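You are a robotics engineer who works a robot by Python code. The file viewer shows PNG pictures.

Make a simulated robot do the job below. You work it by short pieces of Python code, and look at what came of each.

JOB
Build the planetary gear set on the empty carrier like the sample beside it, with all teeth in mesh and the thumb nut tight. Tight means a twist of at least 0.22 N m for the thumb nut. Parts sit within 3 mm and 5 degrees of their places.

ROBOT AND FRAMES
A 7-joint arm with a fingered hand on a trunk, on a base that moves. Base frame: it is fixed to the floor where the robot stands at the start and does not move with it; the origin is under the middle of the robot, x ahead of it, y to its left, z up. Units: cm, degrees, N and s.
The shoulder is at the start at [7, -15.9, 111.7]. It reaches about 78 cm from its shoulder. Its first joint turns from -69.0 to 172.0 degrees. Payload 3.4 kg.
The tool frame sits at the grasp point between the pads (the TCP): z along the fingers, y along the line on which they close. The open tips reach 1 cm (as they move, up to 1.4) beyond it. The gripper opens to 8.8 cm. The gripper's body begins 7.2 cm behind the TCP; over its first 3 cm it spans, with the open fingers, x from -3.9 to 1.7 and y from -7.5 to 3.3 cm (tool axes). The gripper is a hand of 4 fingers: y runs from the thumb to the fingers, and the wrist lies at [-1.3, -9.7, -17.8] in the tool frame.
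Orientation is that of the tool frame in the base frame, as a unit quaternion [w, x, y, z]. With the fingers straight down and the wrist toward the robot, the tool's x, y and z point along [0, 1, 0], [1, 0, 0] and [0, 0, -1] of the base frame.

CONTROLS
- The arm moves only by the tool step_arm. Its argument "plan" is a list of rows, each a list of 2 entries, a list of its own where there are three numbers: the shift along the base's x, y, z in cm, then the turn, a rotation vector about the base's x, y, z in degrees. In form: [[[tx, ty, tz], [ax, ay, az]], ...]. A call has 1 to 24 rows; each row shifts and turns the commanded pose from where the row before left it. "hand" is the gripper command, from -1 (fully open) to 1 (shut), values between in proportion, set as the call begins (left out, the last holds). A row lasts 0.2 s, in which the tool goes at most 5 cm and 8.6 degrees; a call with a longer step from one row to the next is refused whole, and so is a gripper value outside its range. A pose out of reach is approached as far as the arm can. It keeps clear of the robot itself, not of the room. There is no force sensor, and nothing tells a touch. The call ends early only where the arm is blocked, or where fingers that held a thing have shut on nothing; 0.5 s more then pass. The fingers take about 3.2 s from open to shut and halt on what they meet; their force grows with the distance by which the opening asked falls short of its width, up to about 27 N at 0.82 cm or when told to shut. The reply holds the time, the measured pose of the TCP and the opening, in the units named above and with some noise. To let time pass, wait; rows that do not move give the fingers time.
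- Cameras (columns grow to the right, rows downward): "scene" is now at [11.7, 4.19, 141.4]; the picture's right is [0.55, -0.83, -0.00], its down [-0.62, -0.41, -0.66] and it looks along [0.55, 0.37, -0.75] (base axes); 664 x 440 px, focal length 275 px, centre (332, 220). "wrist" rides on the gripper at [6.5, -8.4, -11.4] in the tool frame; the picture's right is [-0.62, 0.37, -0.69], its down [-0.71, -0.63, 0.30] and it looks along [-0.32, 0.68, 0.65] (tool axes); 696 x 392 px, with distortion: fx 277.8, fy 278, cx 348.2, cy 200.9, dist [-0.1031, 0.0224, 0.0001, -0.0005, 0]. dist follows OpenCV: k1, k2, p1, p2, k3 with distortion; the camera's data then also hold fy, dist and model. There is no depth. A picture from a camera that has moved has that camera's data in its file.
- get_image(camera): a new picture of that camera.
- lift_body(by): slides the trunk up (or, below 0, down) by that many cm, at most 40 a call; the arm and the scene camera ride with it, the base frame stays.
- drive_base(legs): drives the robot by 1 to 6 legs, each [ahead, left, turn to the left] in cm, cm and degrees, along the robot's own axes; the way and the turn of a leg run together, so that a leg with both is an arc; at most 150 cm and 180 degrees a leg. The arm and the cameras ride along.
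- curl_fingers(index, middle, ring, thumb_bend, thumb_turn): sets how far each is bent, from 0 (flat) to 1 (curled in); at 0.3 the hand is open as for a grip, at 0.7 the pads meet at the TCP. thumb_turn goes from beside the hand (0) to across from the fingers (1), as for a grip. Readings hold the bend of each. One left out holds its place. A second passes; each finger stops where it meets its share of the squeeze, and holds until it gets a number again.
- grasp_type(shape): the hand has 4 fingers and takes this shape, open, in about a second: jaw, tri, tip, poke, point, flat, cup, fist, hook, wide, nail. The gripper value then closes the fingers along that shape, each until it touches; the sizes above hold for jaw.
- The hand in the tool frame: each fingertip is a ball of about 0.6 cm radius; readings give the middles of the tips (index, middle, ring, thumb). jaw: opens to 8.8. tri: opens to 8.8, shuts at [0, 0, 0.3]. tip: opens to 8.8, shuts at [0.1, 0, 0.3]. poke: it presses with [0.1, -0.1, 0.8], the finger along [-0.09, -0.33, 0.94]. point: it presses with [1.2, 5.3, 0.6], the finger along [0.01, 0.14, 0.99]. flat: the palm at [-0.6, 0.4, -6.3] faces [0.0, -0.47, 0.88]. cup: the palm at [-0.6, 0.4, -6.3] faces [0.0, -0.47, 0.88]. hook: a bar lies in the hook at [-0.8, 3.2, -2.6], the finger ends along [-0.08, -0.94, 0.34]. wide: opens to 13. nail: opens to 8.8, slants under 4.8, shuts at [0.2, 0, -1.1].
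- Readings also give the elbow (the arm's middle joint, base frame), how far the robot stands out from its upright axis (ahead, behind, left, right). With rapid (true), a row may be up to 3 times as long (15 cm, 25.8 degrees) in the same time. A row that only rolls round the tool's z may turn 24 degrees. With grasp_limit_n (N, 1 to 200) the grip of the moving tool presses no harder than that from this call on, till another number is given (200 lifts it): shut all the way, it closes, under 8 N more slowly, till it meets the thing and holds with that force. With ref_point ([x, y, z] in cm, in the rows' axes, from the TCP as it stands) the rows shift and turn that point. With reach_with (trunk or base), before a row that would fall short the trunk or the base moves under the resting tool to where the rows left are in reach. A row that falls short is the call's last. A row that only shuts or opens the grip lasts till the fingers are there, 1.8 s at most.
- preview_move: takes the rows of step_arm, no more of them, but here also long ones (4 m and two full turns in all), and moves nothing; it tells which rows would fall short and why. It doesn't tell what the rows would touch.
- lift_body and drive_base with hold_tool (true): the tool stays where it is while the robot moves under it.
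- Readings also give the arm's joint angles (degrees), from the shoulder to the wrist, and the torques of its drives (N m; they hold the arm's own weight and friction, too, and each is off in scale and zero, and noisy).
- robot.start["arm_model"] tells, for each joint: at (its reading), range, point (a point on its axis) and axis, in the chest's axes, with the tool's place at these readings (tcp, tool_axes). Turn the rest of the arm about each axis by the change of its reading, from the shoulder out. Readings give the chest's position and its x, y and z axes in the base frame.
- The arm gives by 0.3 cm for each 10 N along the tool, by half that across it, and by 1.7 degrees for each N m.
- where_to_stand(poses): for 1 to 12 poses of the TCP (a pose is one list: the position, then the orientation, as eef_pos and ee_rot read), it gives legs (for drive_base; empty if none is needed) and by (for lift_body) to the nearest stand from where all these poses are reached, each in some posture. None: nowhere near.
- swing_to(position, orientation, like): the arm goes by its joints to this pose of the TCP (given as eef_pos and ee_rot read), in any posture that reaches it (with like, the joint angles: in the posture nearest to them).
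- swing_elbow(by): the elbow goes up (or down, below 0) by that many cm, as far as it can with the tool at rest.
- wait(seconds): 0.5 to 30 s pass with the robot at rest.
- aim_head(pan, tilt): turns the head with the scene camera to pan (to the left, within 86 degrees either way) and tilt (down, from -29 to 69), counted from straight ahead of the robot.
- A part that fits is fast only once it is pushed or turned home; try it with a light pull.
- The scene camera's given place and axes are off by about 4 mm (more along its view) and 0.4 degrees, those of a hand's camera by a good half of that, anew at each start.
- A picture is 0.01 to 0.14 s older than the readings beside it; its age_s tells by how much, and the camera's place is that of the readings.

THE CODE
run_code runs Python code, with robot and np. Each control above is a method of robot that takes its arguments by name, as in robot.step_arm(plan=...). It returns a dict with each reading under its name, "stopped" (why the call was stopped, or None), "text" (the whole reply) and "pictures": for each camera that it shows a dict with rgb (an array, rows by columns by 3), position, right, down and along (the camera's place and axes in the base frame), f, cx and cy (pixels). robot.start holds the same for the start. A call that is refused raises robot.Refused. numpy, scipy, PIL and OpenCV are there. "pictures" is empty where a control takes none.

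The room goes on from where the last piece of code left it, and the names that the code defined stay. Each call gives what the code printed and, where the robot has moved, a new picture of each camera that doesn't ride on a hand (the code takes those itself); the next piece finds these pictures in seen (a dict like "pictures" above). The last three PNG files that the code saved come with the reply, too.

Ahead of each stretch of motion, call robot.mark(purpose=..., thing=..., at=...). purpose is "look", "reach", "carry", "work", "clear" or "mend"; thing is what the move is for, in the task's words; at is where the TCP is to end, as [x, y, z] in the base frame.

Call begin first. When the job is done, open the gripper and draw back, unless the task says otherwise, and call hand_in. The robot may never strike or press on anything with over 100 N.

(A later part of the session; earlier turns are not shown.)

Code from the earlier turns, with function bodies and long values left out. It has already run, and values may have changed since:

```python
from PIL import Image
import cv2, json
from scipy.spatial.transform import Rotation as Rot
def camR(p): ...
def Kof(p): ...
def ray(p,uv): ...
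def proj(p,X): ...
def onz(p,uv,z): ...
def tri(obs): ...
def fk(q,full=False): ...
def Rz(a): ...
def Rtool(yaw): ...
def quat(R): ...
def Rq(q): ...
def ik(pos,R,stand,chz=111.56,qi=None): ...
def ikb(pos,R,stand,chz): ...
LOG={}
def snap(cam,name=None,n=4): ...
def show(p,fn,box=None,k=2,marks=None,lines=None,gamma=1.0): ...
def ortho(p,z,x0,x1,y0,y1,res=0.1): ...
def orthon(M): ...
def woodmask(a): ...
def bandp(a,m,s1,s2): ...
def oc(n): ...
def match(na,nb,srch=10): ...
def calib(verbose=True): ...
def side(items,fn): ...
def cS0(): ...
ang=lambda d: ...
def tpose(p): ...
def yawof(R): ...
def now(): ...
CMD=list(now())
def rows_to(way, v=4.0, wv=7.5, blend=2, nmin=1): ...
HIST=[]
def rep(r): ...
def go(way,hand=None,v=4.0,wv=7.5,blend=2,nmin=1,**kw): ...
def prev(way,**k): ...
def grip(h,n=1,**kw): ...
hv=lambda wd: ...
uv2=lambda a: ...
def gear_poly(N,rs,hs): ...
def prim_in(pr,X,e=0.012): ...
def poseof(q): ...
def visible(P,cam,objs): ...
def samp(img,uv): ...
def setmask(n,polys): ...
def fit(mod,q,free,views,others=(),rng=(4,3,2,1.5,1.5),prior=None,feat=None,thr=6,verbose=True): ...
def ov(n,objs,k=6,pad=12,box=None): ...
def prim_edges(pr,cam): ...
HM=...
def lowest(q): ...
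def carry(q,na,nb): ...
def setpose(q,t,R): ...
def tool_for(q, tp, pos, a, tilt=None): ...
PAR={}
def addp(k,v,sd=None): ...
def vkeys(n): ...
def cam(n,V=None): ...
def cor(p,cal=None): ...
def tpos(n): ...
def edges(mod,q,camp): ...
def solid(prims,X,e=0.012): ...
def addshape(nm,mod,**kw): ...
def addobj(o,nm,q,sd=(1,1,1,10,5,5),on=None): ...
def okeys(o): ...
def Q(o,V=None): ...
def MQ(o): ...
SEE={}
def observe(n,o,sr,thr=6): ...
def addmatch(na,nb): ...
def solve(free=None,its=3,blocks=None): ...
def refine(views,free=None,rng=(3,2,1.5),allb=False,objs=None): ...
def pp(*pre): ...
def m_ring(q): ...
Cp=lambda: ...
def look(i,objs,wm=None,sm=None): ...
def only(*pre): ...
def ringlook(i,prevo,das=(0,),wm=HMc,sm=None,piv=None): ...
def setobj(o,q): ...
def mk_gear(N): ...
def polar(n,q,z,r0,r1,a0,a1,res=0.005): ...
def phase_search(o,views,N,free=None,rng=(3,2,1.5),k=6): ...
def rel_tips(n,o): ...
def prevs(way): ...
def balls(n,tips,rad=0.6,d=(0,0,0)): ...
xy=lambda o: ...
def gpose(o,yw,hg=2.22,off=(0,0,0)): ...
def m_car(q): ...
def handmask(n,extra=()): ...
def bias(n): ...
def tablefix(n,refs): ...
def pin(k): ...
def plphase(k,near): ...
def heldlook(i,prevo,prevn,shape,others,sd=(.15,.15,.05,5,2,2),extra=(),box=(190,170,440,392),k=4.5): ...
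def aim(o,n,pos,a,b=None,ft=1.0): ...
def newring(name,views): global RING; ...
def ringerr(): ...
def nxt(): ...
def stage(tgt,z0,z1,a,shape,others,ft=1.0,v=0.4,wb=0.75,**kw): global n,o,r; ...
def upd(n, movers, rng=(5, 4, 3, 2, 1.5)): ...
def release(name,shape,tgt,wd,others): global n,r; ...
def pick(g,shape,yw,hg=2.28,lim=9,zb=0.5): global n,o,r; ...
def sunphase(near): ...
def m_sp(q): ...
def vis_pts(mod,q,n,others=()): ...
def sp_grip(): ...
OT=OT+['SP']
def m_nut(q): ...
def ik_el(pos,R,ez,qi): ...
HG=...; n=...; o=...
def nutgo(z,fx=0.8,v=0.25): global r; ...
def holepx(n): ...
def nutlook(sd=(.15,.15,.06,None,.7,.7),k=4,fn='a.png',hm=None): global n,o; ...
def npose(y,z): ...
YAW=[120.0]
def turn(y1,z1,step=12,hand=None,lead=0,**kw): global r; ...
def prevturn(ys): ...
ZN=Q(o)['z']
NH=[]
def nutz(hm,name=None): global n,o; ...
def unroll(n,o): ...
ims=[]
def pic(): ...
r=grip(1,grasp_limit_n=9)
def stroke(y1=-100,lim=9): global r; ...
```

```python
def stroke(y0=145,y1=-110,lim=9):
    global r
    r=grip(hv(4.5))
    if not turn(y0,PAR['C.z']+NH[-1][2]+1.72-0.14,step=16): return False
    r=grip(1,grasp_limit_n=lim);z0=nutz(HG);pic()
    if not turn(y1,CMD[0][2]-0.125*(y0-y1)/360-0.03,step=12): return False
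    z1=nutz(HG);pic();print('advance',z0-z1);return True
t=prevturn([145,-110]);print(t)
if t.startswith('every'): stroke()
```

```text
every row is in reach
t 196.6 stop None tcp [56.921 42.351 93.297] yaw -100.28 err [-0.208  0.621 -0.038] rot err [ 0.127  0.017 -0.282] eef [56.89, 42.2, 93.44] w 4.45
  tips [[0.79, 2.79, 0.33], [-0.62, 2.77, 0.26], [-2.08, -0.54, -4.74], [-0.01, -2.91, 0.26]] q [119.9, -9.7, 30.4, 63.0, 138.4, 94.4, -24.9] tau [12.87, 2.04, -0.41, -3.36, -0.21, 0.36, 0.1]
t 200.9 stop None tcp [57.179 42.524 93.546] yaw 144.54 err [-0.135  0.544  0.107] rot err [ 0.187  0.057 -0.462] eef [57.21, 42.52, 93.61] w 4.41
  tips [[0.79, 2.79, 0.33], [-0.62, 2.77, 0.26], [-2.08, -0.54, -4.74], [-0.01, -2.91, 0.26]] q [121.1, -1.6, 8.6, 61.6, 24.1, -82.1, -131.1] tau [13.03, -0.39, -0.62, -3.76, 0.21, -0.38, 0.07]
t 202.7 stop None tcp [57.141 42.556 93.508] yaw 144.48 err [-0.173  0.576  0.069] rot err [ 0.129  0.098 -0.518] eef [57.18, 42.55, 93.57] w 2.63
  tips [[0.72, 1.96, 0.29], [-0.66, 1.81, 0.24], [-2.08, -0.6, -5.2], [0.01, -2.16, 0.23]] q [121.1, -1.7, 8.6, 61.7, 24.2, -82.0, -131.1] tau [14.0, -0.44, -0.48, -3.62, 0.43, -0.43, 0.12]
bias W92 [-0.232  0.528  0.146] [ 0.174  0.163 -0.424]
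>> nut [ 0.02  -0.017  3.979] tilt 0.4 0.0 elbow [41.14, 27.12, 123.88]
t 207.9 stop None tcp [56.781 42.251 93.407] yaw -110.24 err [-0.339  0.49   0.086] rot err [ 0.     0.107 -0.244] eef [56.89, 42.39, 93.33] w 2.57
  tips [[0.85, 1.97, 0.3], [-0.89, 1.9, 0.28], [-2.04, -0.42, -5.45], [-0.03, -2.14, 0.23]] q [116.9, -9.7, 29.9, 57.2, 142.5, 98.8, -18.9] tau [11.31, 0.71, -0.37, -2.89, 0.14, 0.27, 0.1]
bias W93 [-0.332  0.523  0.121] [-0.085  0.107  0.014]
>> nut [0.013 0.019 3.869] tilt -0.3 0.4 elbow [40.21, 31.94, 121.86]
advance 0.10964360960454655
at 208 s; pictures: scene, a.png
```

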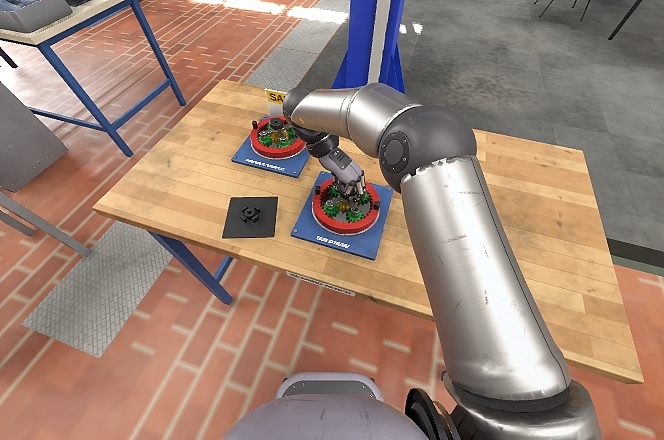

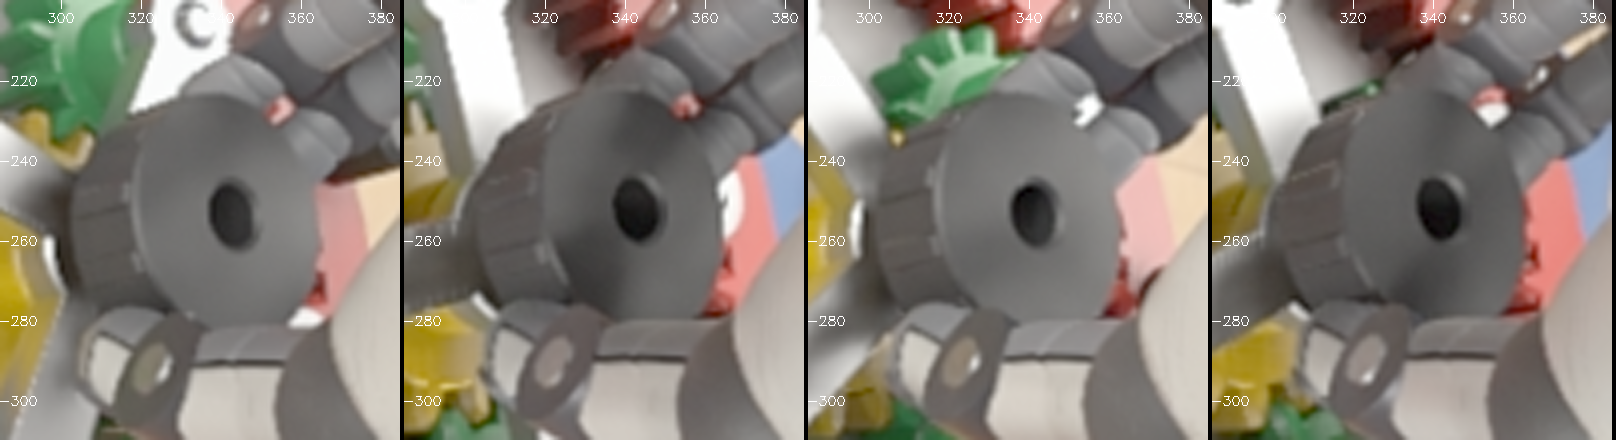

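```python
shear=lambda:(r['fingertips'][0][0]+r['fingertips'][1][0])/2-r['fingertips'][3][0]
stroke();print('shear',shear())
```

```text
t 209.3 stop None tcp [56.907 42.176 93.23 ] yaw -110.18 err [-0.212  0.414 -0.091] rot err [ 0.026 -0.045 -0.178] eef [56.94, 42.26, 93.36] w 4.44
  tips [[0.68, 2.81, 0.44], [-0.79, 2.82, 0.38], [-2.14, -0.59, -4.76], [-0.07, -2.92, 0.32]] q [116.9, -9.7, 29.9, 57.5, 142.4, 98.5, -18.8] tau [13.25, 1.73, -0.24, -3.33, -0.17, 0.39, 0.1]
t 213.6 stop None tcp [56.925 42.502 93.284] yaw 144.80 err [-0.389  0.522 -0.088] rot err [-0.056  0.251 -0.204] eef [57.07, 42.37, 93.29] w 4.46
  tips [[0.68, 2.81, 0.44], [-0.79, 2.82, 0.38], [-2.14, -0.59, -4.76], [0.01, -2.94, 0.26]] q [120.7, -1.7, 8.6, 61.4, 24.0, -82.2, -131.0] tau [12.95, -0.19, -0.67, -3.66, 0.21, -0.42, 0.1]
t 215.3 stop None tcp [56.916 42.51  93.229] yaw 144.66 err [-0.398  0.53  -0.143] rot err [-0.105  0.318 -0.341] eef [57.13, 42.61, 93.39] w 2.74
  tips [[0.78, 1.83, 0.3], [-0.78, 1.8, 0.32], [-2.08, -0.59, -5.13], [-0.05, -2.19, 0.16]] q [120.6, -1.8, 8.6, 61.4, 24.1, -82.1, -130.9] tau [13.85, 0.31, -0.86, -4.07, 0.33, -0.41, 0.09]
bias W94 [-0.282  0.532 -0.097] [-0.072  0.367 -0.414]
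>> nut [ 0.002 -0.028  3.903] tilt 0.3 0.2 elbow [41.24, 27.61, 123.19]
t 220.5 stop None tcp [56.826 42.21  93.115] yaw -110.27 err [-0.293  0.449 -0.139] rot err [ 0.175  0.013 -0.274] eef [56.9, 42.27, 93.2] w 2.58
  tips [[0.8, 1.88, 0.46], [-0.66, 1.61, 0.26], [-2.1, -0.5, -5.61], [0.17, -2.2, 0.25]] q [116.4, -8.7, 31.5, 57.8, 140.8, 98.6, -18.0] tau [11.97, 0.93, 0.01, -3.14, 0.15, 0.22, 0.07]
bias W95 [-0.327  0.44  -0.084] [ 0.123  0.026 -0.176]
>> nut [0.01  0.017 3.771] tilt -0.3 0.4 elbow [40.44, 31.83, 121.69]
advance 0.1325041605836077
shear -0.1
at 221 s; pictures: scene, a.png
```

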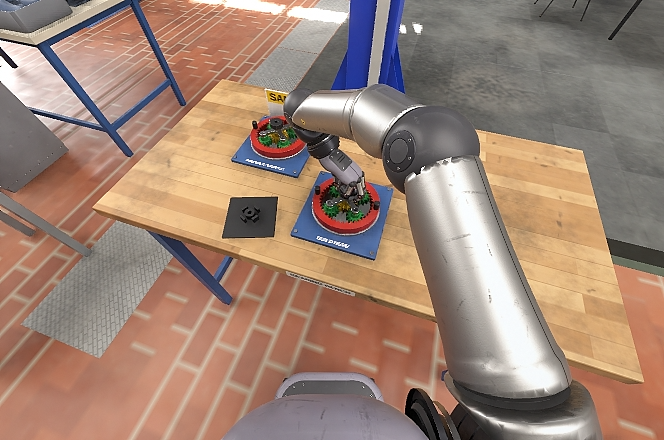

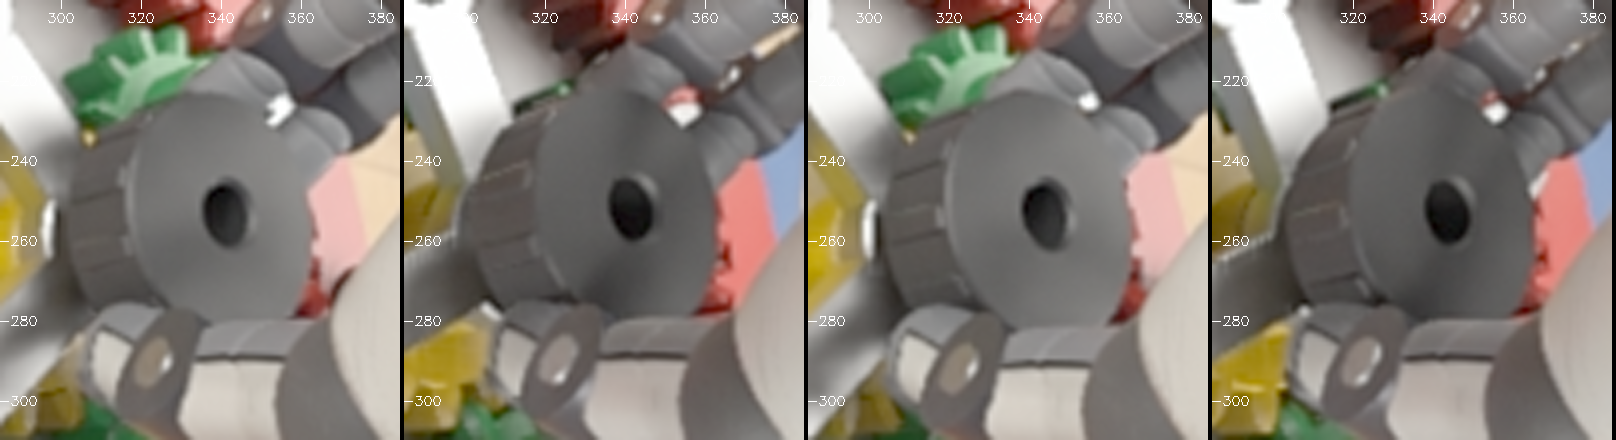

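```python
r=grip(hv(4.5))
turn(145,PAR['C.z']+NH[-1][2]+1.74+0.03,step=16)
r=grip(1,grasp_limit_n=12);nutz(HG);pic();UN=[unroll(n,o)[0]]
for y in(95,45,-5,-55,-105):
    if not turn(y,CMD[0][2]-0.02,step=10): break
    nutz(HG);pic();UN.append(unroll(n,o)[0]);print('== yaw',y,'shear %.2f'%shear(),'tau7',r['joint torques'][6])
    if shear()>0.28 or abs(r['joint torques'][6]-0.1)>0.13: break
Image.fromarray(np.vstack(UN)).resize((1200,120*len(UN))).save('b.png')
```

```text
t 221.8 stop None tcp [56.832 42.118 93.063] yaw -110.08 err [-0.288  0.357 -0.191] rot err [ 0.162 -0.071 -0.084] eef [56.9, 42.32, 93.08] w 4.46
  tips [[0.67, 2.79, 0.39], [-0.71, 2.94, 0.27], [-2.17, -0.58, -4.78], [0.02, -2.91, 0.34]] q [116.5, -8.7, 31.5, 58.0, 140.8, 98.5, -18.0] tau [13.51, 1.71, -0.13, -3.34, -0.16, 0.44, 0.13]
t 226.1 stop None tcp [57.107 42.523 93.236] yaw 144.83 err [-0.206  0.543 -0.228] rot err [ 0.058  0.11  -0.174] eef [57.29, 42.52, 93.33] w 4.51
  tips [[0.67, 2.79, 0.39], [-0.71, 2.94, 0.27], [-2.13, -0.6, -4.69], [0.02, -2.91, 0.34]] q [120.5, -1.5, 9.0, 61.3, 23.7, -81.9, -131.1] tau [12.91, -0.47, -1.0, -3.88, 0.28, -0.4, 0.05]
t 228.0 stop None tcp [56.977 42.509 93.102] yaw 144.70 err [-0.336  0.529 -0.363] rot err [ 0.155  0.074 -0.303] eef [57.02, 42.6, 93.28] w 2.48
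  tips [[0.67, 1.77, 0.42], [-0.87, 1.62, 0.32], [-2.13, -0.65, -5.04], [-0.11, -2.26, 0.22]] q [120.6, -1.5, 9.0, 61.5, 23.8, -81.8, -131.0] tau [14.19, 0.83, -1.13, -4.1, 0.14, -0.25, 0.07]
bias W96 [-0.291  0.626 -0.212] [ 0.202  0.213 -0.307]
>> nut [ 0.006 -0.023  3.803] tilt 0.3 0.1 elbow [41.09, 27.37, 123.32]
t 229.9 stop None tcp [57.125 42.485 93.288] yaw 94.92 err [-0.325  0.581 -0.156] rot err [-0.137  0.307 -0.08 ] eef [57.42, 42.46, 93.36] w 2.43
  tips [[0.67, 1.77, 0.42], [-0.87, 1.62, 0.32], [-2.09, -0.4, -5.5], [-0.07, -2.27, 0.14]] q [135.3, 1.0, 4.9, 90.1, 45.9, -47.3, -110.4] tau [13.83, 0.16, -1.62, -4.04, 0.12, -0.18, 0.15]
bias W97 [-0.183  0.608 -0.167] [0.081 0.245 0.001]
>> nut [-0.009  0.001  3.766] tilt 0.1 -0.0 elbow [38.01, 24.75, 129.5]
== yaw 95 shear -0.03 tau7 0.15
t 231.7 stop None tcp [57.408 42.175 93.219] yaw 44.86 err [-0.071  0.424 -0.205] rot err [-0.237  0.028 -0.145] eef [57.43, 42.21, 93.22] w 2.43
  tips [[0.67, 1.77, 0.42], [-0.87, 1.62, 0.32], [-2.07, -0.32, -5.54], [0.1, -2.16, 0.19]] q [144.8, 3.0, 12.7, 110.3, 73.7, -4.8, -96.8] tau [10.6, 0.06, -0.19, -1.6, 0.12, -0.25, 0.18]
bias W98 [-0.081  0.481 -0.199] [-0.164 -0.146 -0.105]
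>> nut [-0.01   0.004  3.74 ] tilt -0.3 -0.3 elbow [34.93, 23.51, 132.78]
== yaw 45 shear -0.20 tau7 0.18
t 233.4 stop None tcp [57.229 42.061 93.184] yaw -5.39 err [-0.152  0.431 -0.22 ] rot err [ 0.109  0.093 -0.39 ] eef [57.21, 42.15, 93.23] w 2.42
  tips [[0.67, 1.77, 0.42], [-0.87, 1.62, 0.32], [-2.07, -0.32, -5.54], [0.1, -2.16, 0.19]] q [142.2, 1.0, 26.6, 109.8, 91.2, 37.3, -66.9] tau [11.03, 0.91, 1.42, -2.55, -0.01, -0.1, 0.07]
bias W99 [-0.131  0.341 -0.193] [-0.03   0.034 -0.331]
>> nut [-0.013  0.004  3.716] tilt -0.4 -0.1 elbow [35.18, 25.23, 132.52]
== yaw -5 shear -0.20 tau7 0.07
t 235.1 stop None tcp [56.993 41.883 93.247] yaw -55.15 err [-0.232  0.255 -0.137] rot err [-0.037  0.072 -0.145] eef [57.08, 42.07, 93.15] w 2.36
  tips [[0.67, 1.77, 0.42], [-0.81, 1.68, 0.32], [-2.07, -0.32, -5.54], [-0.14, -2.19, 0.17]] q [133.3, -8.1, 30.1, 89.5, 120.8, 68.3, -47.7] tau [12.31, 1.51, 1.11, -4.32, -0.13, -0.01, 0.14]
bias W100 [-0.252  0.343 -0.153] [-0.193  0.073  0.087]
>> nut [0.009 0.029 3.721] tilt -0.6 0.1 elbow [36.38, 30.2, 128.92]
== yaw -55 shear 0.07 tau7 0.14
t 236.7 stop None tcp [56.751 42.087 93.162] yaw -105.12 err [-0.373  0.342 -0.202] rot err [-0.235  0.31  -0.123] eef [56.85, 42.11, 93.26] w 2.35
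  tips [[0.65, 1.78, 0.34], [-0.81, 1.68, 0.32], [-2.07, -0.32, -5.54], [-0.14, -2.19, 0.17]] q [117.8, -9.3, 31.1, 60.0, 139.3, 97.2, -21.7] tau [14.42, 1.32, 0.31, -4.82, -0.34, 0.26, 0.21]
bias W101 [-0.337  0.414 -0.132] [-0.365  0.396  0.122]
>> nut [0.015 0.024 3.696] tilt -0.2 0.6 elbow [39.84, 31.92, 122.22]
== yaw -105 shear 0.06 tau7 0.21
at 237 s; pictures: scene, a.png, b.png
```

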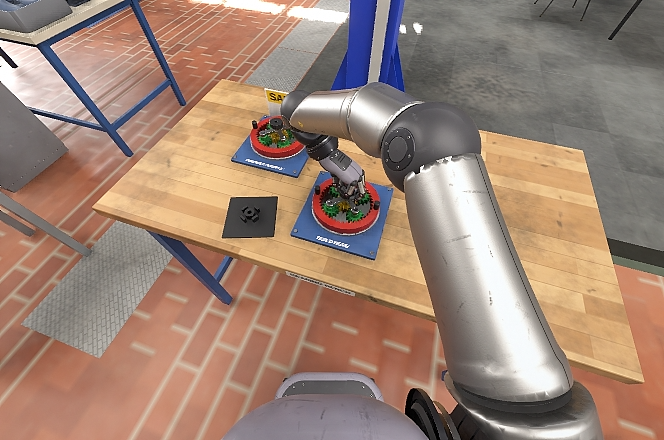

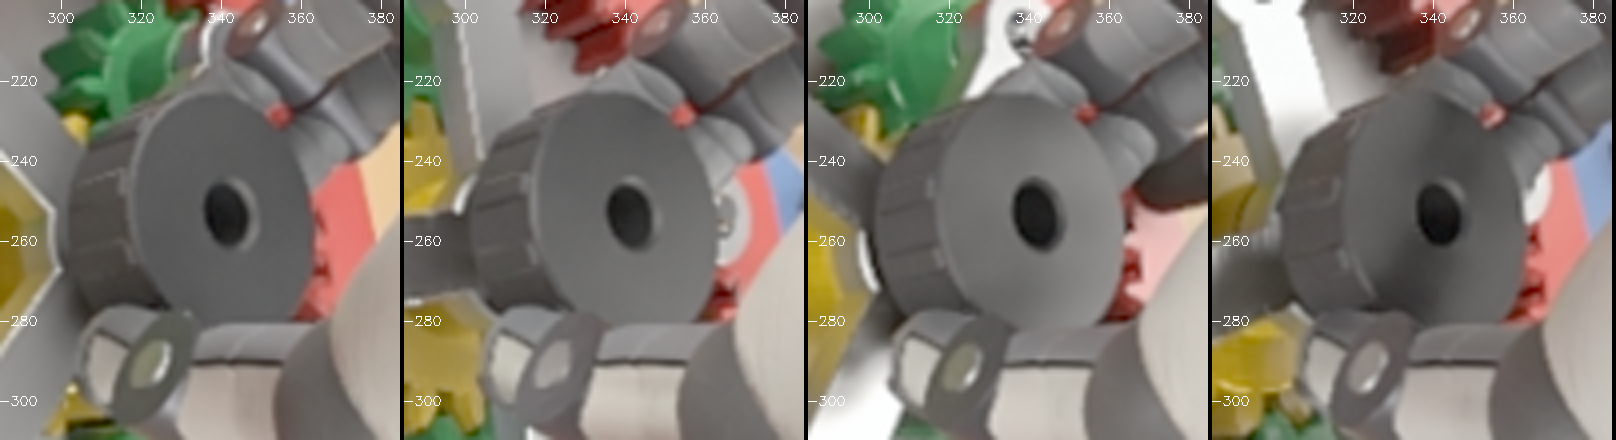

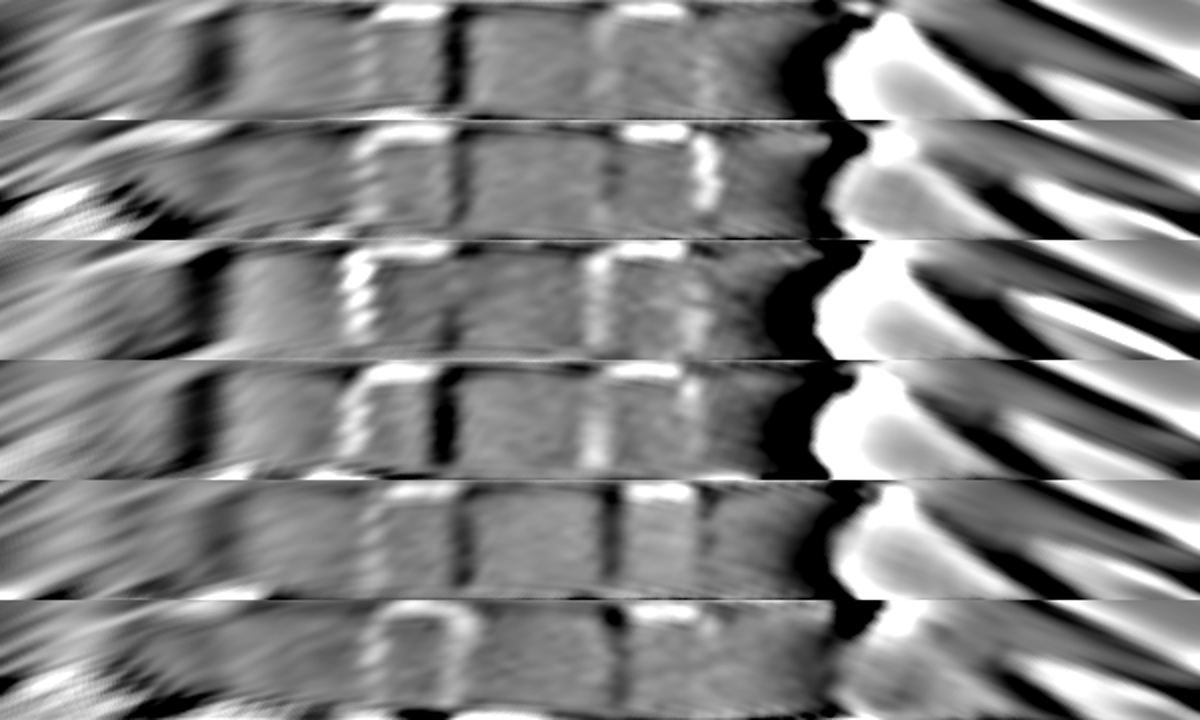

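```python
r=grip(hv(4.5))
turn(130,PAR['C.z']+NH[-1][2]+1.72+0.22,step=16)
r=grip(1,grasp_limit_n=12);nutz(HG);pic();UN=[unroll(n,o)[0]];s0=shear();print('shear0',s0)
for y in(95,60,25,-10,-45,-80):
    if not turn(y,CMD[0][2]-0.02,step=9): break
    nutz(HG);pic();UN.append(unroll(n,o)[0]);print('== yaw',y,'shear %.2f'%shear(),'tau7',r['joint torques'][6])
    if shear()>0.22 or abs(r['joint torques'][6]-0.1)>0.13: break
Image.fromarray(np.vstack(UN)).resize((1200,120*len(UN))).save('b.png')
```

```text
t 238.3 stop None tcp [56.946 42.327 93.199] yaw -104.90 err [-0.177  0.582 -0.165] rot err [-0.173  0.204  0.096] eef [57.09, 42.27, 93.25] w 4.41
  tips [[0.72, 2.91, 0.35], [-0.8, 2.84, 0.41], [-2.13, -0.65, -4.8], [0.02, -2.93, 0.28]] q [117.8, -9.3, 31.1, 59.9, 139.2, 97.1, -21.8] tau [13.27, 1.92, 0.09, -3.32, -0.2, 0.4, 0.09]
t 242.4 stop None tcp [57.036 42.607 93.327] yaw 129.85 err [-0.324  0.637 -0.233] rot err [-0.077  0.113 -0.148] eef [57.15, 42.49, 93.4] w 4.41
  tips [[0.72, 2.91, 0.35], [-0.8, 2.84, 0.41], [-2.13, -0.65, -4.8], [0.02, -2.93, 0.28]] q [125.2, 1.2, 9.1, 70.4, 27.9, -71.3, -122.8] tau [12.65, -0.49, -0.42, -3.73, 0.22, -0.35, 0.03]
t 244.2 stop None tcp [57.063 42.65  93.33 ] yaw 129.76 err [-0.298  0.68  -0.23 ] rot err [-0.061  0.166 -0.238] eef [57.17, 42.53, 93.41] w 2.53
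  tips [[0.71, 1.85, 0.39], [-0.74, 1.71, 0.28], [-2.04, -0.56, -5.25], [0.08, -2.15, 0.22]] q [125.1, 1.2, 9.1, 70.3, 27.9, -71.4, -122.7] tau [12.54, -0.44, -0.58, -3.68, 0.26, -0.36, 0.17]
bias W102 [-0.239  0.611 -0.075] [ 0.003  0.141 -0.229]
>> nut [ 0.    -0.007  3.718] tilt 0.0 -0.0 elbow [40.83, 25.77, 125.58]
shear0 -0.09500000000000001
t 245.9 stop None tcp [57.33  42.422 93.412] yaw 94.93 err [-0.12   0.518 -0.127] rot err [-0.357  0.224 -0.073] eef [57.4, 42.52, 93.52] w 2.57
  tips [[0.79, 1.89, 0.41], [-0.84, 1.75, 0.33], [-2.06, -0.44, -5.51], [0.08, -2.15, 0.22]] q [135.5, 2.6, 6.5, 90.0, 42.9, -46.2, -108.5] tau [11.77, -0.59, -0.14, -2.45, 0.23, -0.51, 0.2]
bias W103 [-0.172  0.596 -0.094] [-0.239  0.098  0.079]
>> nut [-0.013 -0.005  3.686] tilt 0.1 0.2 elbow [38.26, 24.17, 129.52]
== yaw 95 shear -0.10 tau7 0.2
t 247.4 stop None tcp [57.31  42.425 93.257] yaw 60.05 err [-0.174  0.626 -0.262] rot err [0.184 0.211 0.054] eef [57.27, 42.42, 93.44] w 2.52
  tips [[0.82, 1.71, 0.37], [-0.84, 1.75, 0.33], [-2.06, -0.44, -5.51], [-0.08, -2.17, 0.24]] q [143.2, 2.6, 9.1, 105.9, 61.3, -18.7, -97.2] tau [10.19, 0.53, -0.47, -1.84, 0.22, -0.12, 0.21]
bias W104 [-0.233  0.561 -0.109] [0.152 0.137 0.149]
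>> nut [-0.025  0.022  3.676] tilt 0.0 -0.2 elbow [35.57, 23.7, 132.49]
== yaw 60 shear 0.07 tau7 0.21
t 249.3 stop None tcp [57.241 42.139 93.362] yaw 25.21 err [-0.212  0.446 -0.138] rot err [-0.215 -0.017  0.208] eef [57.26, 42.33, 93.42] w 2.43
  tips [[0.82, 1.71, 0.37], [-0.84, 1.75, 0.33], [-2.06, -0.44, -5.51], [-0.19, -2.08, 0.19]] q [144.2, 6.4, 20.8, 112.8, 76.3, 15.8, -83.8] tau [8.82, 0.71, -0.34, -2.12, 0.02, 0.35, 0.27]
bias W105 [-0.226  0.547 -0.091] [-0.156 -0.093  0.206]
>> nut [-0.014  0.011  3.667] tilt -0.2 -0.5 elbow [35.33, 22.23, 132.91]
== yaw 25 shear 0.18 tau7 0.27
at 249 s; pictures: scene, a.png, b.png
```

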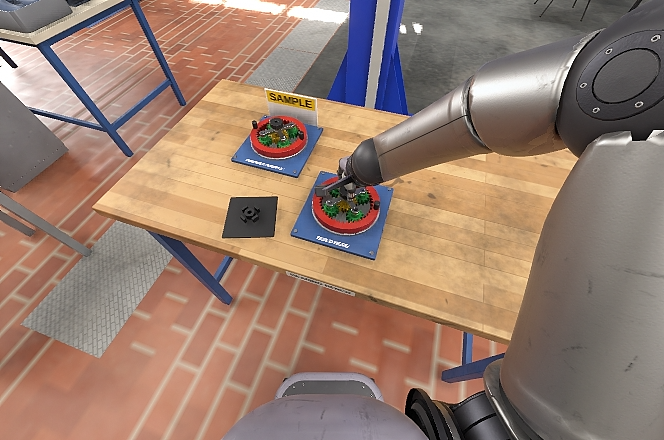

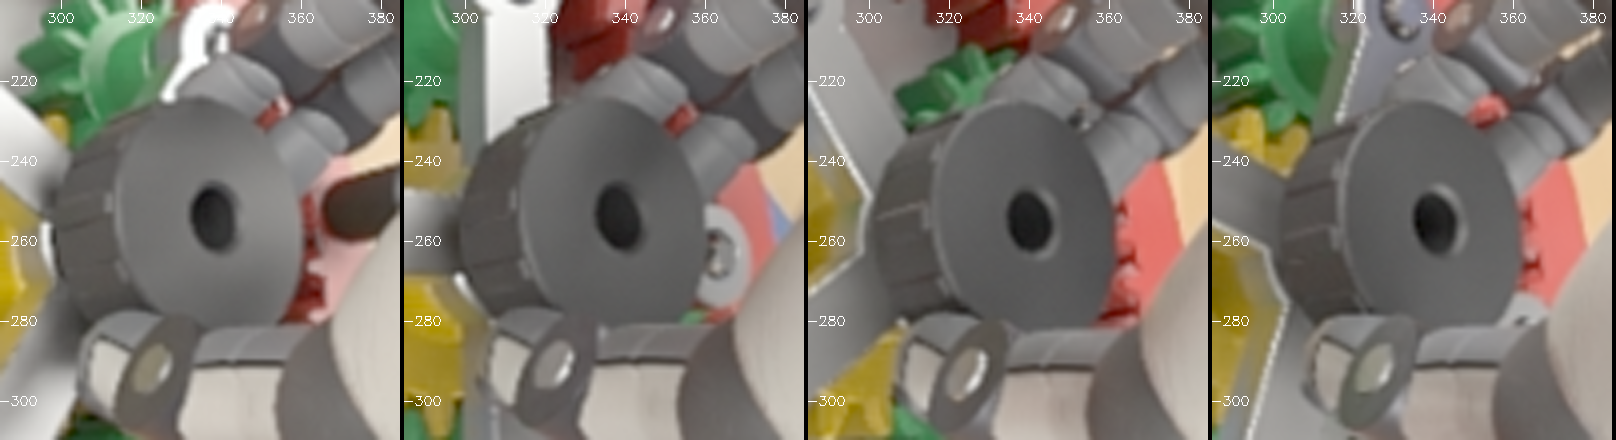

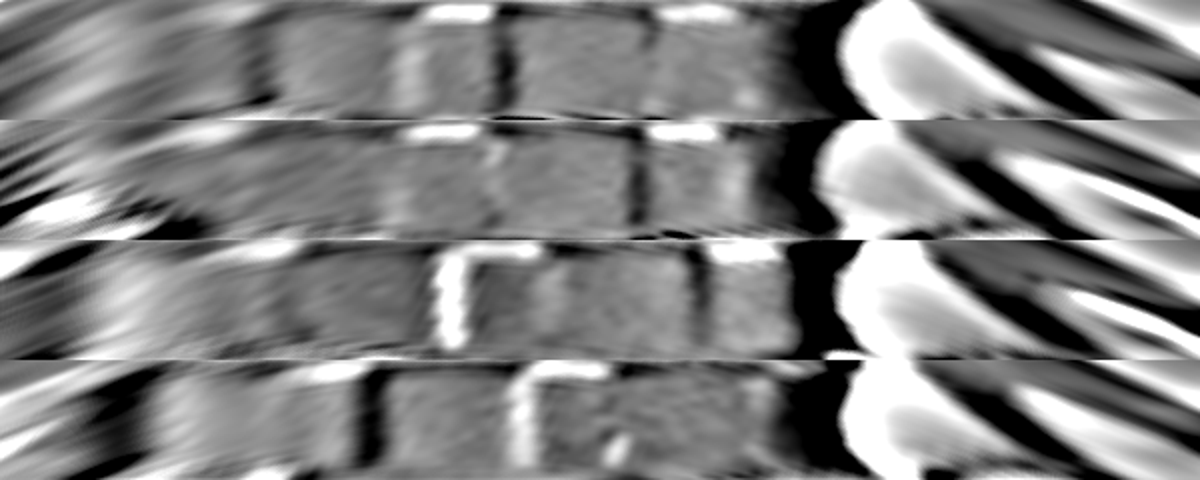

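```python
r=grip(1,grasp_limit_n=24);nutz(HG);UN=[unroll(n,o)[0]];print('shear',shear())
for y in(10,-5):
    if not turn(y,CMD[0][2],step=5): break
    nutz(HG);pic();UN.append(unroll(n,o)[0]);print('== yaw',y,'shear %.2f'%shear(),'tau7',r['joint torques'][6])
    if shear()>0.7 or r['joint torques'][6]>0.42: break
Image.fromarray(np.vstack(UN)).resize((1200,120*len(UN))).save('b.png')
```

```text
t 250.0 stop None tcp [57.258 42.311 93.337] yaw 25.33 err [-0.195  0.618 -0.162] rot err [-0.267  0.019  0.331] eef [57.29, 42.16, 93.44] w 2.19
  tips [[0.88, 1.72, 0.26], [-0.84, 1.75, 0.33], [-2.06, -0.44, -5.51], [-0.1, -2.06, 0.21]] q [144.2, 6.5, 20.7, 112.9, 76.1, 15.8, -83.8] tau [9.36, 0.06, -0.32, -2.21, 0.18, 0.06, 0.17]
bias W106 [-0.234  0.488 -0.113] [-0.186 -0.098  0.276]
>> nut [-0.013  0.015  3.665] tilt -0.1 -0.4 elbow [35.61, 22.26, 132.6]
shear 0.12000000000000002
t 251.3 stop None tcp [57.175 42.191 93.372] yaw 10.42 err [-0.246  0.534 -0.128] rot err [-0.026  0.065  0.422] eef [57.25, 42.2, 93.44] w 2.19
  tips [[0.88, 1.72, 0.26], [-0.72, 1.71, 0.36], [-2.06, -0.44, -5.51], [-0.18, -1.9, 0.2]] q [144.3, 2.7, 22.9, 112.4, 83.2, 25.3, -74.3] tau [9.9, 0.39, -1.0, -2.72, 0.14, 0.45, 0.31]
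bias W107 [-0.246  0.54  -0.113] [-0.038 -0.003  0.434]
>> nut [-0.01   0.017  3.652] tilt -0.2 -0.2 elbow [35.18, 24.28, 133.1]
== yaw 10 shear 0.26 tau7 0.31
t 252.8 stop None tcp [57.081 42.212 93.202] yaw -4.38 err [-0.3    0.582 -0.297] rot err [0.125 0.162 0.624] eef [57.25, 42.11, 93.44] w 2.14
  tips [[0.56, 1.72, 0.42], [-0.72, 1.71, 0.36], [-2.06, -0.44, -5.51], [0.07, -2.15, 0.31]] q [143.6, -0.9, 25.1, 109.9, 93.0, 34.6, -67.9] tau [8.92, 0.84, -0.12, -2.3, 0.26, 0.29, 0.41]
bias W108 [-0.223  0.463 -0.105] [0.014 0.023 0.529]
>> nut [-0.011  0.021  3.653] tilt -0.3 -0.2 elbow [34.44, 26.32, 132.77]
== yaw -5 shear -0.15 tau7 0.41
at 253 s; pictures: scene, a.png, b.png
```

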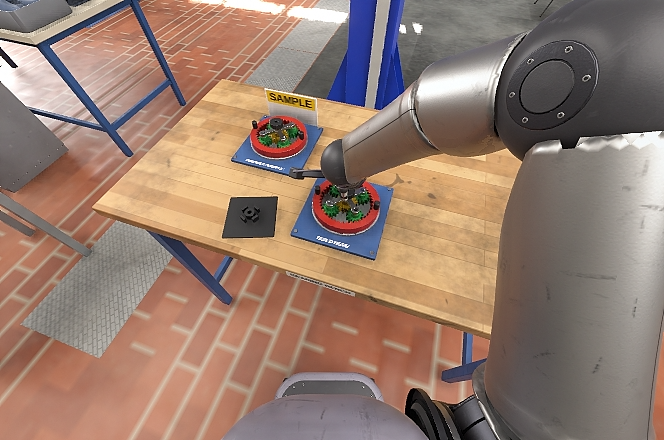

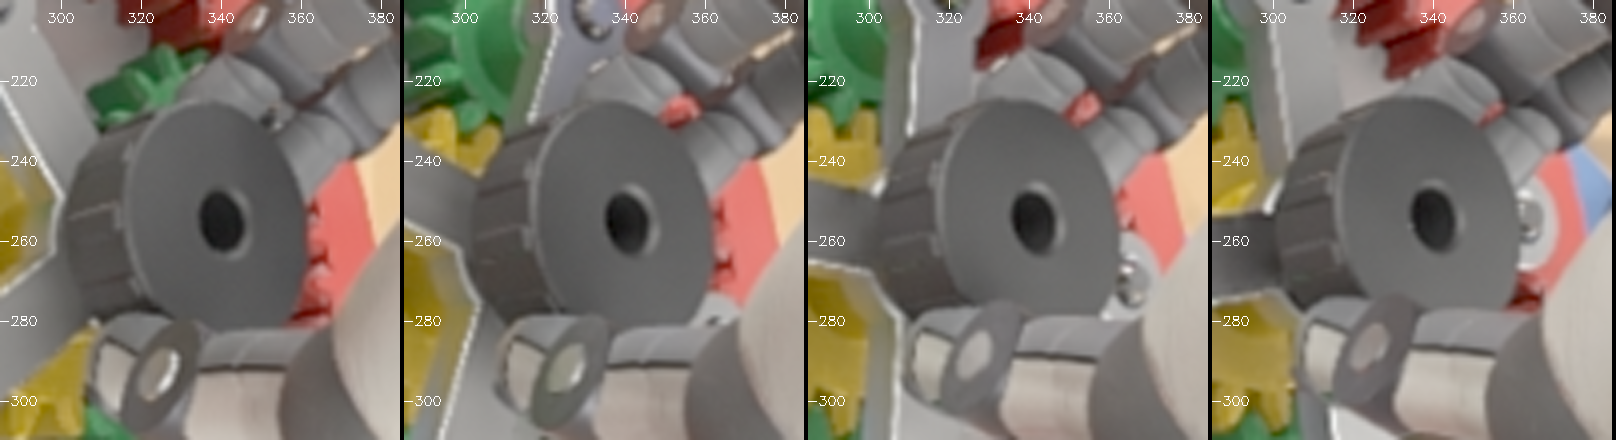

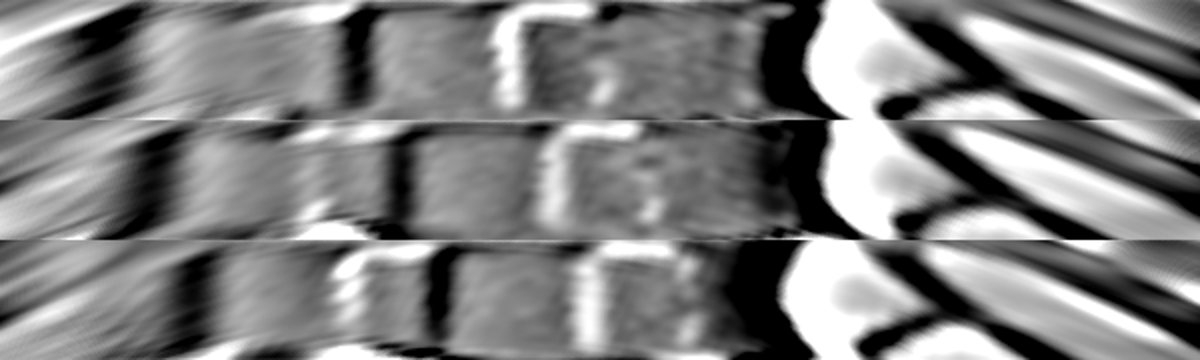

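```python
import inspect
print(CMD, YAW)
print(r['text'])
p=robot.get_image(camera='wrist')
print(p['text'])
from PIL import Image
Image.fromarray(p['pictures']['wrist']['rgb']).resize((1392,784)).save('w_now.png')
```

```text
[array([57.381, 41.63 , 93.5  ]), array([[ 0.087,  0.996,  0.   ],
       [ 0.996, -0.087,  0.   ],
       [ 0.   ,  0.   , -1.   ]])] [-5]
time: 252.8
eef_pos: [57.25, 42.11, 93.44]
ee_rot: [-0.002, 0.734, 0.679, 0.0]
width: 2.14
shape: tri
bend: [0.59, 0.6, 1.0, 0.59, 1.0]
fingertips: [[0.56, 1.72, 0.42], [-0.72, 1.71, 0.36], [-2.06, -0.44, -5.51], [0.07, -2.15, 0.31]]
joint angles: [143.6, -0.9, 25.1, 109.9, 93.0, 34.6, -67.9]
joint torques: [8.92, 0.84, -0.12, -2.3, 0.26, 0.29, 0.41]
elbow: [34.44, 26.32, 132.77]
joints allow a turn about the tool's z of: [310.0, -210.0]
trunk travel left (down, up): [-73.9, 10.1]
robot x, y, heading: [6.47, 33.56, 14.6]
stands out: [56.3, 24.4, 24.7, 26.4]
chest position: [6.32, 33.15, 111.65]
chest axes: [[0.9675, 0.253, -0.0009], [-0.253, 0.9675, 0.0006], [0.001, -0.0004, 1.0]]
head pan, tilt: [0.0, 56.1]
taken
at 253 s; pictures: w_now.png
```

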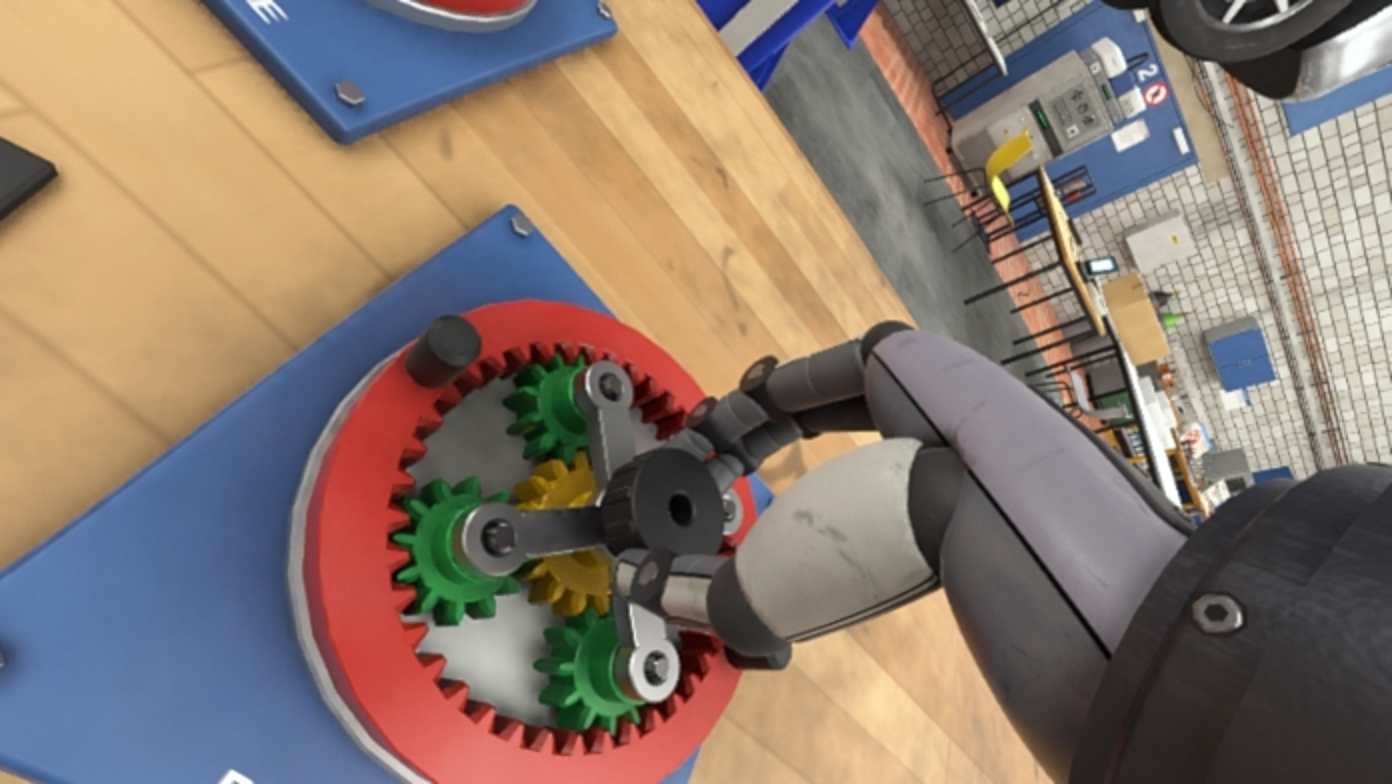

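```python
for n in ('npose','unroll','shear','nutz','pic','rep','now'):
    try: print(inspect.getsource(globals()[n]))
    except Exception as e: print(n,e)
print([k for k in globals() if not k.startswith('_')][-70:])
```

```text
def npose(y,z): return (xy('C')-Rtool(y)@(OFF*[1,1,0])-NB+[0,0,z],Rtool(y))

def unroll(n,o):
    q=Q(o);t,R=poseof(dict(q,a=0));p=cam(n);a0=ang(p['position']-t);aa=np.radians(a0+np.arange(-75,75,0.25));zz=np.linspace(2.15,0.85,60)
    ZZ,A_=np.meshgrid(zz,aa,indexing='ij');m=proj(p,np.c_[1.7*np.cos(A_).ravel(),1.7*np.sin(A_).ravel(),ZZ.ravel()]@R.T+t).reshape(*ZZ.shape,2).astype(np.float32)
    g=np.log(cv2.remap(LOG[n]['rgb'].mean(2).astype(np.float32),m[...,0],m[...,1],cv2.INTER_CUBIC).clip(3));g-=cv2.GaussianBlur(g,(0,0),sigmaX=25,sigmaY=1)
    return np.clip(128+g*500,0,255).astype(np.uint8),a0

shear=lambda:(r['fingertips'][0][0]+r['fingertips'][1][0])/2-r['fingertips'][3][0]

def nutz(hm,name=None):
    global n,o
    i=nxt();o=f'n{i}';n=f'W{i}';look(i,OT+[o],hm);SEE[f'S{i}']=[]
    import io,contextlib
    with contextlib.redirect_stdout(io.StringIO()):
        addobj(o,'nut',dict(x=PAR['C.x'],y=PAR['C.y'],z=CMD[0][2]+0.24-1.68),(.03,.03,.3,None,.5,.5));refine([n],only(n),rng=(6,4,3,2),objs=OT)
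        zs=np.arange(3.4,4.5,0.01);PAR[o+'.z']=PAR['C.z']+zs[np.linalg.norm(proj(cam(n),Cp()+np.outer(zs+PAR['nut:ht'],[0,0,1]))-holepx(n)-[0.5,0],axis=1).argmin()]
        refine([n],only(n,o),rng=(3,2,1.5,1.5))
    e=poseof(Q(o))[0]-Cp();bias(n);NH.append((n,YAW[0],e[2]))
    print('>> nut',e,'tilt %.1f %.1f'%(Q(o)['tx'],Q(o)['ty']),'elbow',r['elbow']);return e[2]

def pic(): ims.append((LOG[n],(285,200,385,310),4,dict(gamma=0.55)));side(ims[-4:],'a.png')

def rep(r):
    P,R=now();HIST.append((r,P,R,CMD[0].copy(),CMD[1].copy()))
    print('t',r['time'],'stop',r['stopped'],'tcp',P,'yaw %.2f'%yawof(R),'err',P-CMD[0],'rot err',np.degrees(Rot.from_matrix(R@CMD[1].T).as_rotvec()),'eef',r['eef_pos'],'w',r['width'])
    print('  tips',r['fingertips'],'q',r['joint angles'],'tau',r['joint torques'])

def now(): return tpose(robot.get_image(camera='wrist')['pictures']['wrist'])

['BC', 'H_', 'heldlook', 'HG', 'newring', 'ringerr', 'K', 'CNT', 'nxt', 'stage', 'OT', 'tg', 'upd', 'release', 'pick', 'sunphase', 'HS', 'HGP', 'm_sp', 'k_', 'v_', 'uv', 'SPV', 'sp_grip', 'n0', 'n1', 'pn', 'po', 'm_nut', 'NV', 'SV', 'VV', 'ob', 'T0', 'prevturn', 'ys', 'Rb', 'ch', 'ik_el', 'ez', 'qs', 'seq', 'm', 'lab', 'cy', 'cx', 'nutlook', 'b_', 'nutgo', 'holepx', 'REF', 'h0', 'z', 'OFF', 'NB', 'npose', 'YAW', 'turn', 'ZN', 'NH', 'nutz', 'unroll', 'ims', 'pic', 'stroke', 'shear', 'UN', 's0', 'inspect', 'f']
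at 253 s; pictures: none, as the robot has not moved
```

```python
for (rr,P,R,c0,c1) in HIST[-26:]:
    print(rr['time'],'yaw %.1f'%yawof(R),'w',rr['width'],'err',(P-c0).round(2),'rot',np.degrees(Rot.from_matrix(R@c1.T).as_rotvec()).round(2),'tau',rr['joint torques'],'q',rr['joint angles'][4:])
print(NH)
print(len(UN), [ (type(u), getattr(u,'shape',None)) for u in UN][:3])
```

```text
195.1 yaw -100.3 w 2.68 err [-0.35  0.57 -0.06] rot [-0.04 -0.   -0.35] tau [11.74, 1.1, 0.24, -3.04, 0.3, 0.23, 0.12] q [138.5, 94.4, -24.8]
196.6 yaw -100.3 w 4.45 err [-0.21  0.62 -0.04] rot [ 0.13  0.02 -0.28] tau [12.87, 2.04, -0.41, -3.36, -0.21, 0.36, 0.1] q [138.4, 94.4, -24.9]
200.9 yaw 144.5 w 4.41 err [-0.13  0.54  0.11] rot [ 0.19  0.06 -0.46] tau [13.03, -0.39, -0.62, -3.76, 0.21, -0.38, 0.07] q [24.1, -82.1, -131.1]
202.7 yaw 144.5 w 2.63 err [-0.17  0.58  0.07] rot [ 0.13  0.1  -0.52] tau [14.0, -0.44, -0.48, -3.62, 0.43, -0.43, 0.12] q [24.2, -82.0, -131.1]
207.9 yaw -110.2 w 2.57 err [-0.34  0.49  0.09] rot [ 0.    0.11 -0.24] tau [11.31, 0.71, -0.37, -2.89, 0.14, 0.27, 0.1] q [142.5, 98.8, -18.9]
209.3 yaw -110.2 w 4.44 err [-0.21  0.41 -0.09] rot [ 0.03 -0.04 -0.18] tau [13.25, 1.73, -0.24, -3.33, -0.17, 0.39, 0.1] q [142.4, 98.5, -18.8]
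213.6 yaw 144.8 w 4.46 err [-0.39  0.52 -0.09] rot [-0.06  0.25 -0.2 ] tau [12.95, -0.19, -0.67, -3.66, 0.21, -0.42, 0.1] q [24.0, -82.2, -131.0]
215.3 yaw 144.7 w 2.74 err [-0.4   0.53 -0.14] rot [-0.1   0.32 -0.34] tau [13.85, 0.31, -0.86, -4.07, 0.33, -0.41, 0.09] q [24.1, -82.1, -130.9]
220.5 yaw -110.3 w 2.58 err [-0.29  0.45 -0.14] rot [ 0.17  0.01 -0.27] tau [11.97, 0.93, 0.01, -3.14, 0.15, 0.22, 0.07] q [140.8, 98.6, -18.0]
221.8 yaw -110.1 w 4.46 err [-0.29  0.36 -0.19] rot [ 0.16 -0.07 -0.08] tau [13.51, 1.71, -0.13, -3.34, -0.16, 0.44, 0.13] q [140.8, 98.5, -18.0]
226.1 yaw 144.8 w 4.51 err [-0.21  0.54 -0.23] rot [ 0.06  0.11 -0.17] tau [12.91, -0.47, -1.0, -3.88, 0.28, -0.4, 0.05] q [23.7, -81.9, -131.1]
228.0 yaw 144.7 w 2.48 err [-0.34  0.53 -0.36] rot [ 0.16  0.07 -0.3 ] tau [14.19, 0.83, -1.13, -4.1, 0.14, -0.25, 0.07] q [23.8, -81.8, -131.0]
229.9 yaw 94.9 w 2.43 err [-0.32  0.58 -0.16] rot [-0.14  0.31 -0.08] tau [13.83, 0.16, -1.62, -4.04, 0.12, -0.18, 0.15] q [45.9, -47.3, -110.4]
231.7 yaw 44.9 w 2.43 err [-0.07  0.42 -0.2 ] rot [-0.24  0.03 -0.14] tau [10.6, 0.06, -0.19, -1.6, 0.12, -0.25, 0.18] q [73.7, -4.8, -96.8]
233.4 yaw -5.4 w 2.42 err [-0.15  0.43 -0.22] rot [ 0.11  0.09 -0.39] tau [11.03, 0.91, 1.42, -2.55, -0.01, -0.1, 0.07] q [91.2, 37.3, -66.9]
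235.1 yaw -55.1 w 2.36 err [-0.23  0.26 -0.14] rot [-0.04  0.07 -0.15] tau [12.31, 1.51, 1.11, -4.32, -0.13, -0.01, 0.14] q [120.8, 68.3, -47.7]
236.7 yaw -105.1 w 2.35 err [-0.37  0.34 -0.2 ] rot [-0.24  0.31 -0.12] tau [14.42, 1.32, 0.31, -4.82, -0.34, 0.26, 0.21] q [139.3, 97.2, -21.7]
238.3 yaw -104.9 w 4.41 err [-0.18  0.58 -0.16] rot [-0.17  0.2   0.1 ] tau [13.27, 1.92, 0.09, -3.32, -0.2, 0.4, 0.09] q [139.2, 97.1, -21.8]
242.4 yaw 129.9 w 4.41 err [-0.32  0.64 -0.23] rot [-0.08  0.11 -0.15] tau [12.65, -0.49, -0.42, -3.73, 0.22, -0.35, 0.03] q [27.9, -71.3, -122.8]
244.2 yaw 129.8 w 2.53 err [-0.3   0.68 -0.23] rot [-0.06  0.17 -0.24] tau [12.54, -0.44, -0.58, -3.68, 0.26, -0.36, 0.17] q [27.9, -71.4, -122.7]
245.9 yaw 94.9 w 2.57 err [-0.12  0.52 -0.13] rot [-0.36  0.22 -0.07] tau [11.77, -0.59, -0.14, -2.45, 0.23, -0.51, 0.2] q [42.9, -46.2, -108.5]
247.4 yaw 60.1 w 2.52 err [-0.17  0.63 -0.26] rot [0.18 0.21 0.05] tau [10.19, 0.53, -0.47, -1.84, 0.22, -0.12, 0.21] q [61.3, -18.7, -97.2]
249.3 yaw 25.2 w 2.43 err [-0.21  0.45 -0.14] rot [-0.21 -0.02  0.21] tau [8.82, 0.71, -0.34, -2.12, 0.02, 0.35, 0.27] q [76.3, 15.8, -83.8]
250.0 yaw 25.3 w 2.19 err [-0.19  0.62 -0.16] rot [-0.27  0.02  0.33] tau [9.36, 0.06, -0.32, -2.21, 0.18, 0.06, 0.17] q [76.1, 15.8, -83.8]
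251.3 yaw 10.4 w 2.19 err [-0.25  0.53 -0.13] rot [-0.03  0.06  0.42] tau [9.9, 0.39, -1.0, -2.72, 0.14, 0.45, 0.31] q [83.2, 25.3, -74.3]
252.8 yaw -4.4 w 2.14 err [-0.3   0.58 -0.3 ] rot [0.12 0.16 0.62] tau [8.92, 0.84, -0.12, -2.3, 0.26, 0.29, 0.41] q [93.0, 34.6, -67.9]
[('W88', 120, np.float64(4.133995553526816)), ('W89', -100, np.float64(4.02353079410743)), ('W90', 120, np.float64(4.081758972117157)), ('W91', -100, np.float64(3.9361231577217666)), ('W92', 145, np.float64(3.978524606309918)), ('W93', -110, np.float64(3.8688809967053714)), ('W94', 145, np.float64(3.903409756212284)), ('W95', -110, np.float64(3.770905595628676)), ('W96', 145, np.float64(3.8032704740486167)), ('W97', 95, np.float64(3.766078989204601)), ('W98', 45, np.float64(3.7403663106157268)), ('W99', -5, np.float64(3.71559458318697)), ('W100', -55, np.float64(3.721114449021414)), ('W101', -105, np.float64(3.6962164429303215)), ('W102', 130, np.float64(3.7182016884303124)), ('W103', 95, np.float64(3.685744079326838)), ('W104', 60, np.float64(3.67595040741017)), ('W105', 25, np.float64(3.666797112367547)), ('W106', 25, np.float64(3.664807158332337)), ('W107', 10, np.float64(3.652187928231129)), ('W108', -5, np.float64(3.6532611251590765))]
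3 [(<class 'numpy.ndarray'>, (60, 600)), (<class 'numpy.ndarray'>, (60, 600)), (<class 'numpy.ndarray'>, (60, 600))]
at 253 s; pictures: none, as the robot has not moved
```

```python
robot.mark(purpose='work',thing='thumb nut',at=npose(-20,CMD[0][2])[0].round(1).tolist())
ok=turn(-20,CMD[0][2],step=5)
print('shear',shear())
nutz(HG); pic()
u,a0=unroll(n,o); UN.append(u); print(a0)
rows=[]
for nm,ob_ in (('W106','n106'),('W107','n107'),('W108','n108'),(n,o)):
    u,a0=unroll(nm,ob_); print(nm,a0)
    rows.append((u,a0))
base=rows[0][1]
canvas=np.zeros((60*len(rows),900),np.uint8)
for i,(u,a0) in enumerate(rows):
    d=((a0-base+180)%360-180); s=int(round(250+d*4))
    canvas[60*i:60*i+58,s:s+600]=u[:58]
Image.fromarray(canvas).resize((1500,600)).save('un.png')
```

```text
t 254.1 stop None tcp [57.12  42.28  93.412] yaw -19.21 err [-0.216  0.665 -0.087] rot err [0.373 0.002 0.793] eef [57.25, 42.18, 93.44] w 2.11
  tips [[0.66, 1.68, 0.47], [-0.7, 1.82, 0.28], [-2.06, -0.44, -5.51], [-0.33, -2.09, 0.23]] q [141.7, -3.9, 27.0, 105.5, 102.6, 44.1, -62.4] tau [9.1, 1.49, -0.34, -2.47, 0.39, 0.32, 0.42]
shear 0.31000000000000005
bias W109 [-0.186  0.543 -0.117] [ 0.105 -0.141  0.769]
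>> nut [-0.013  0.02   3.659] tilt -0.3 -0.2 elbow [35.18, 27.75, 131.67]
121.49400866761792
W106 166.0650490052547
W107 151.12789692577707
W108 136.51868025926342
W109 121.49400866761792
at 254 s; pictures: scene, a.png, un.png
```

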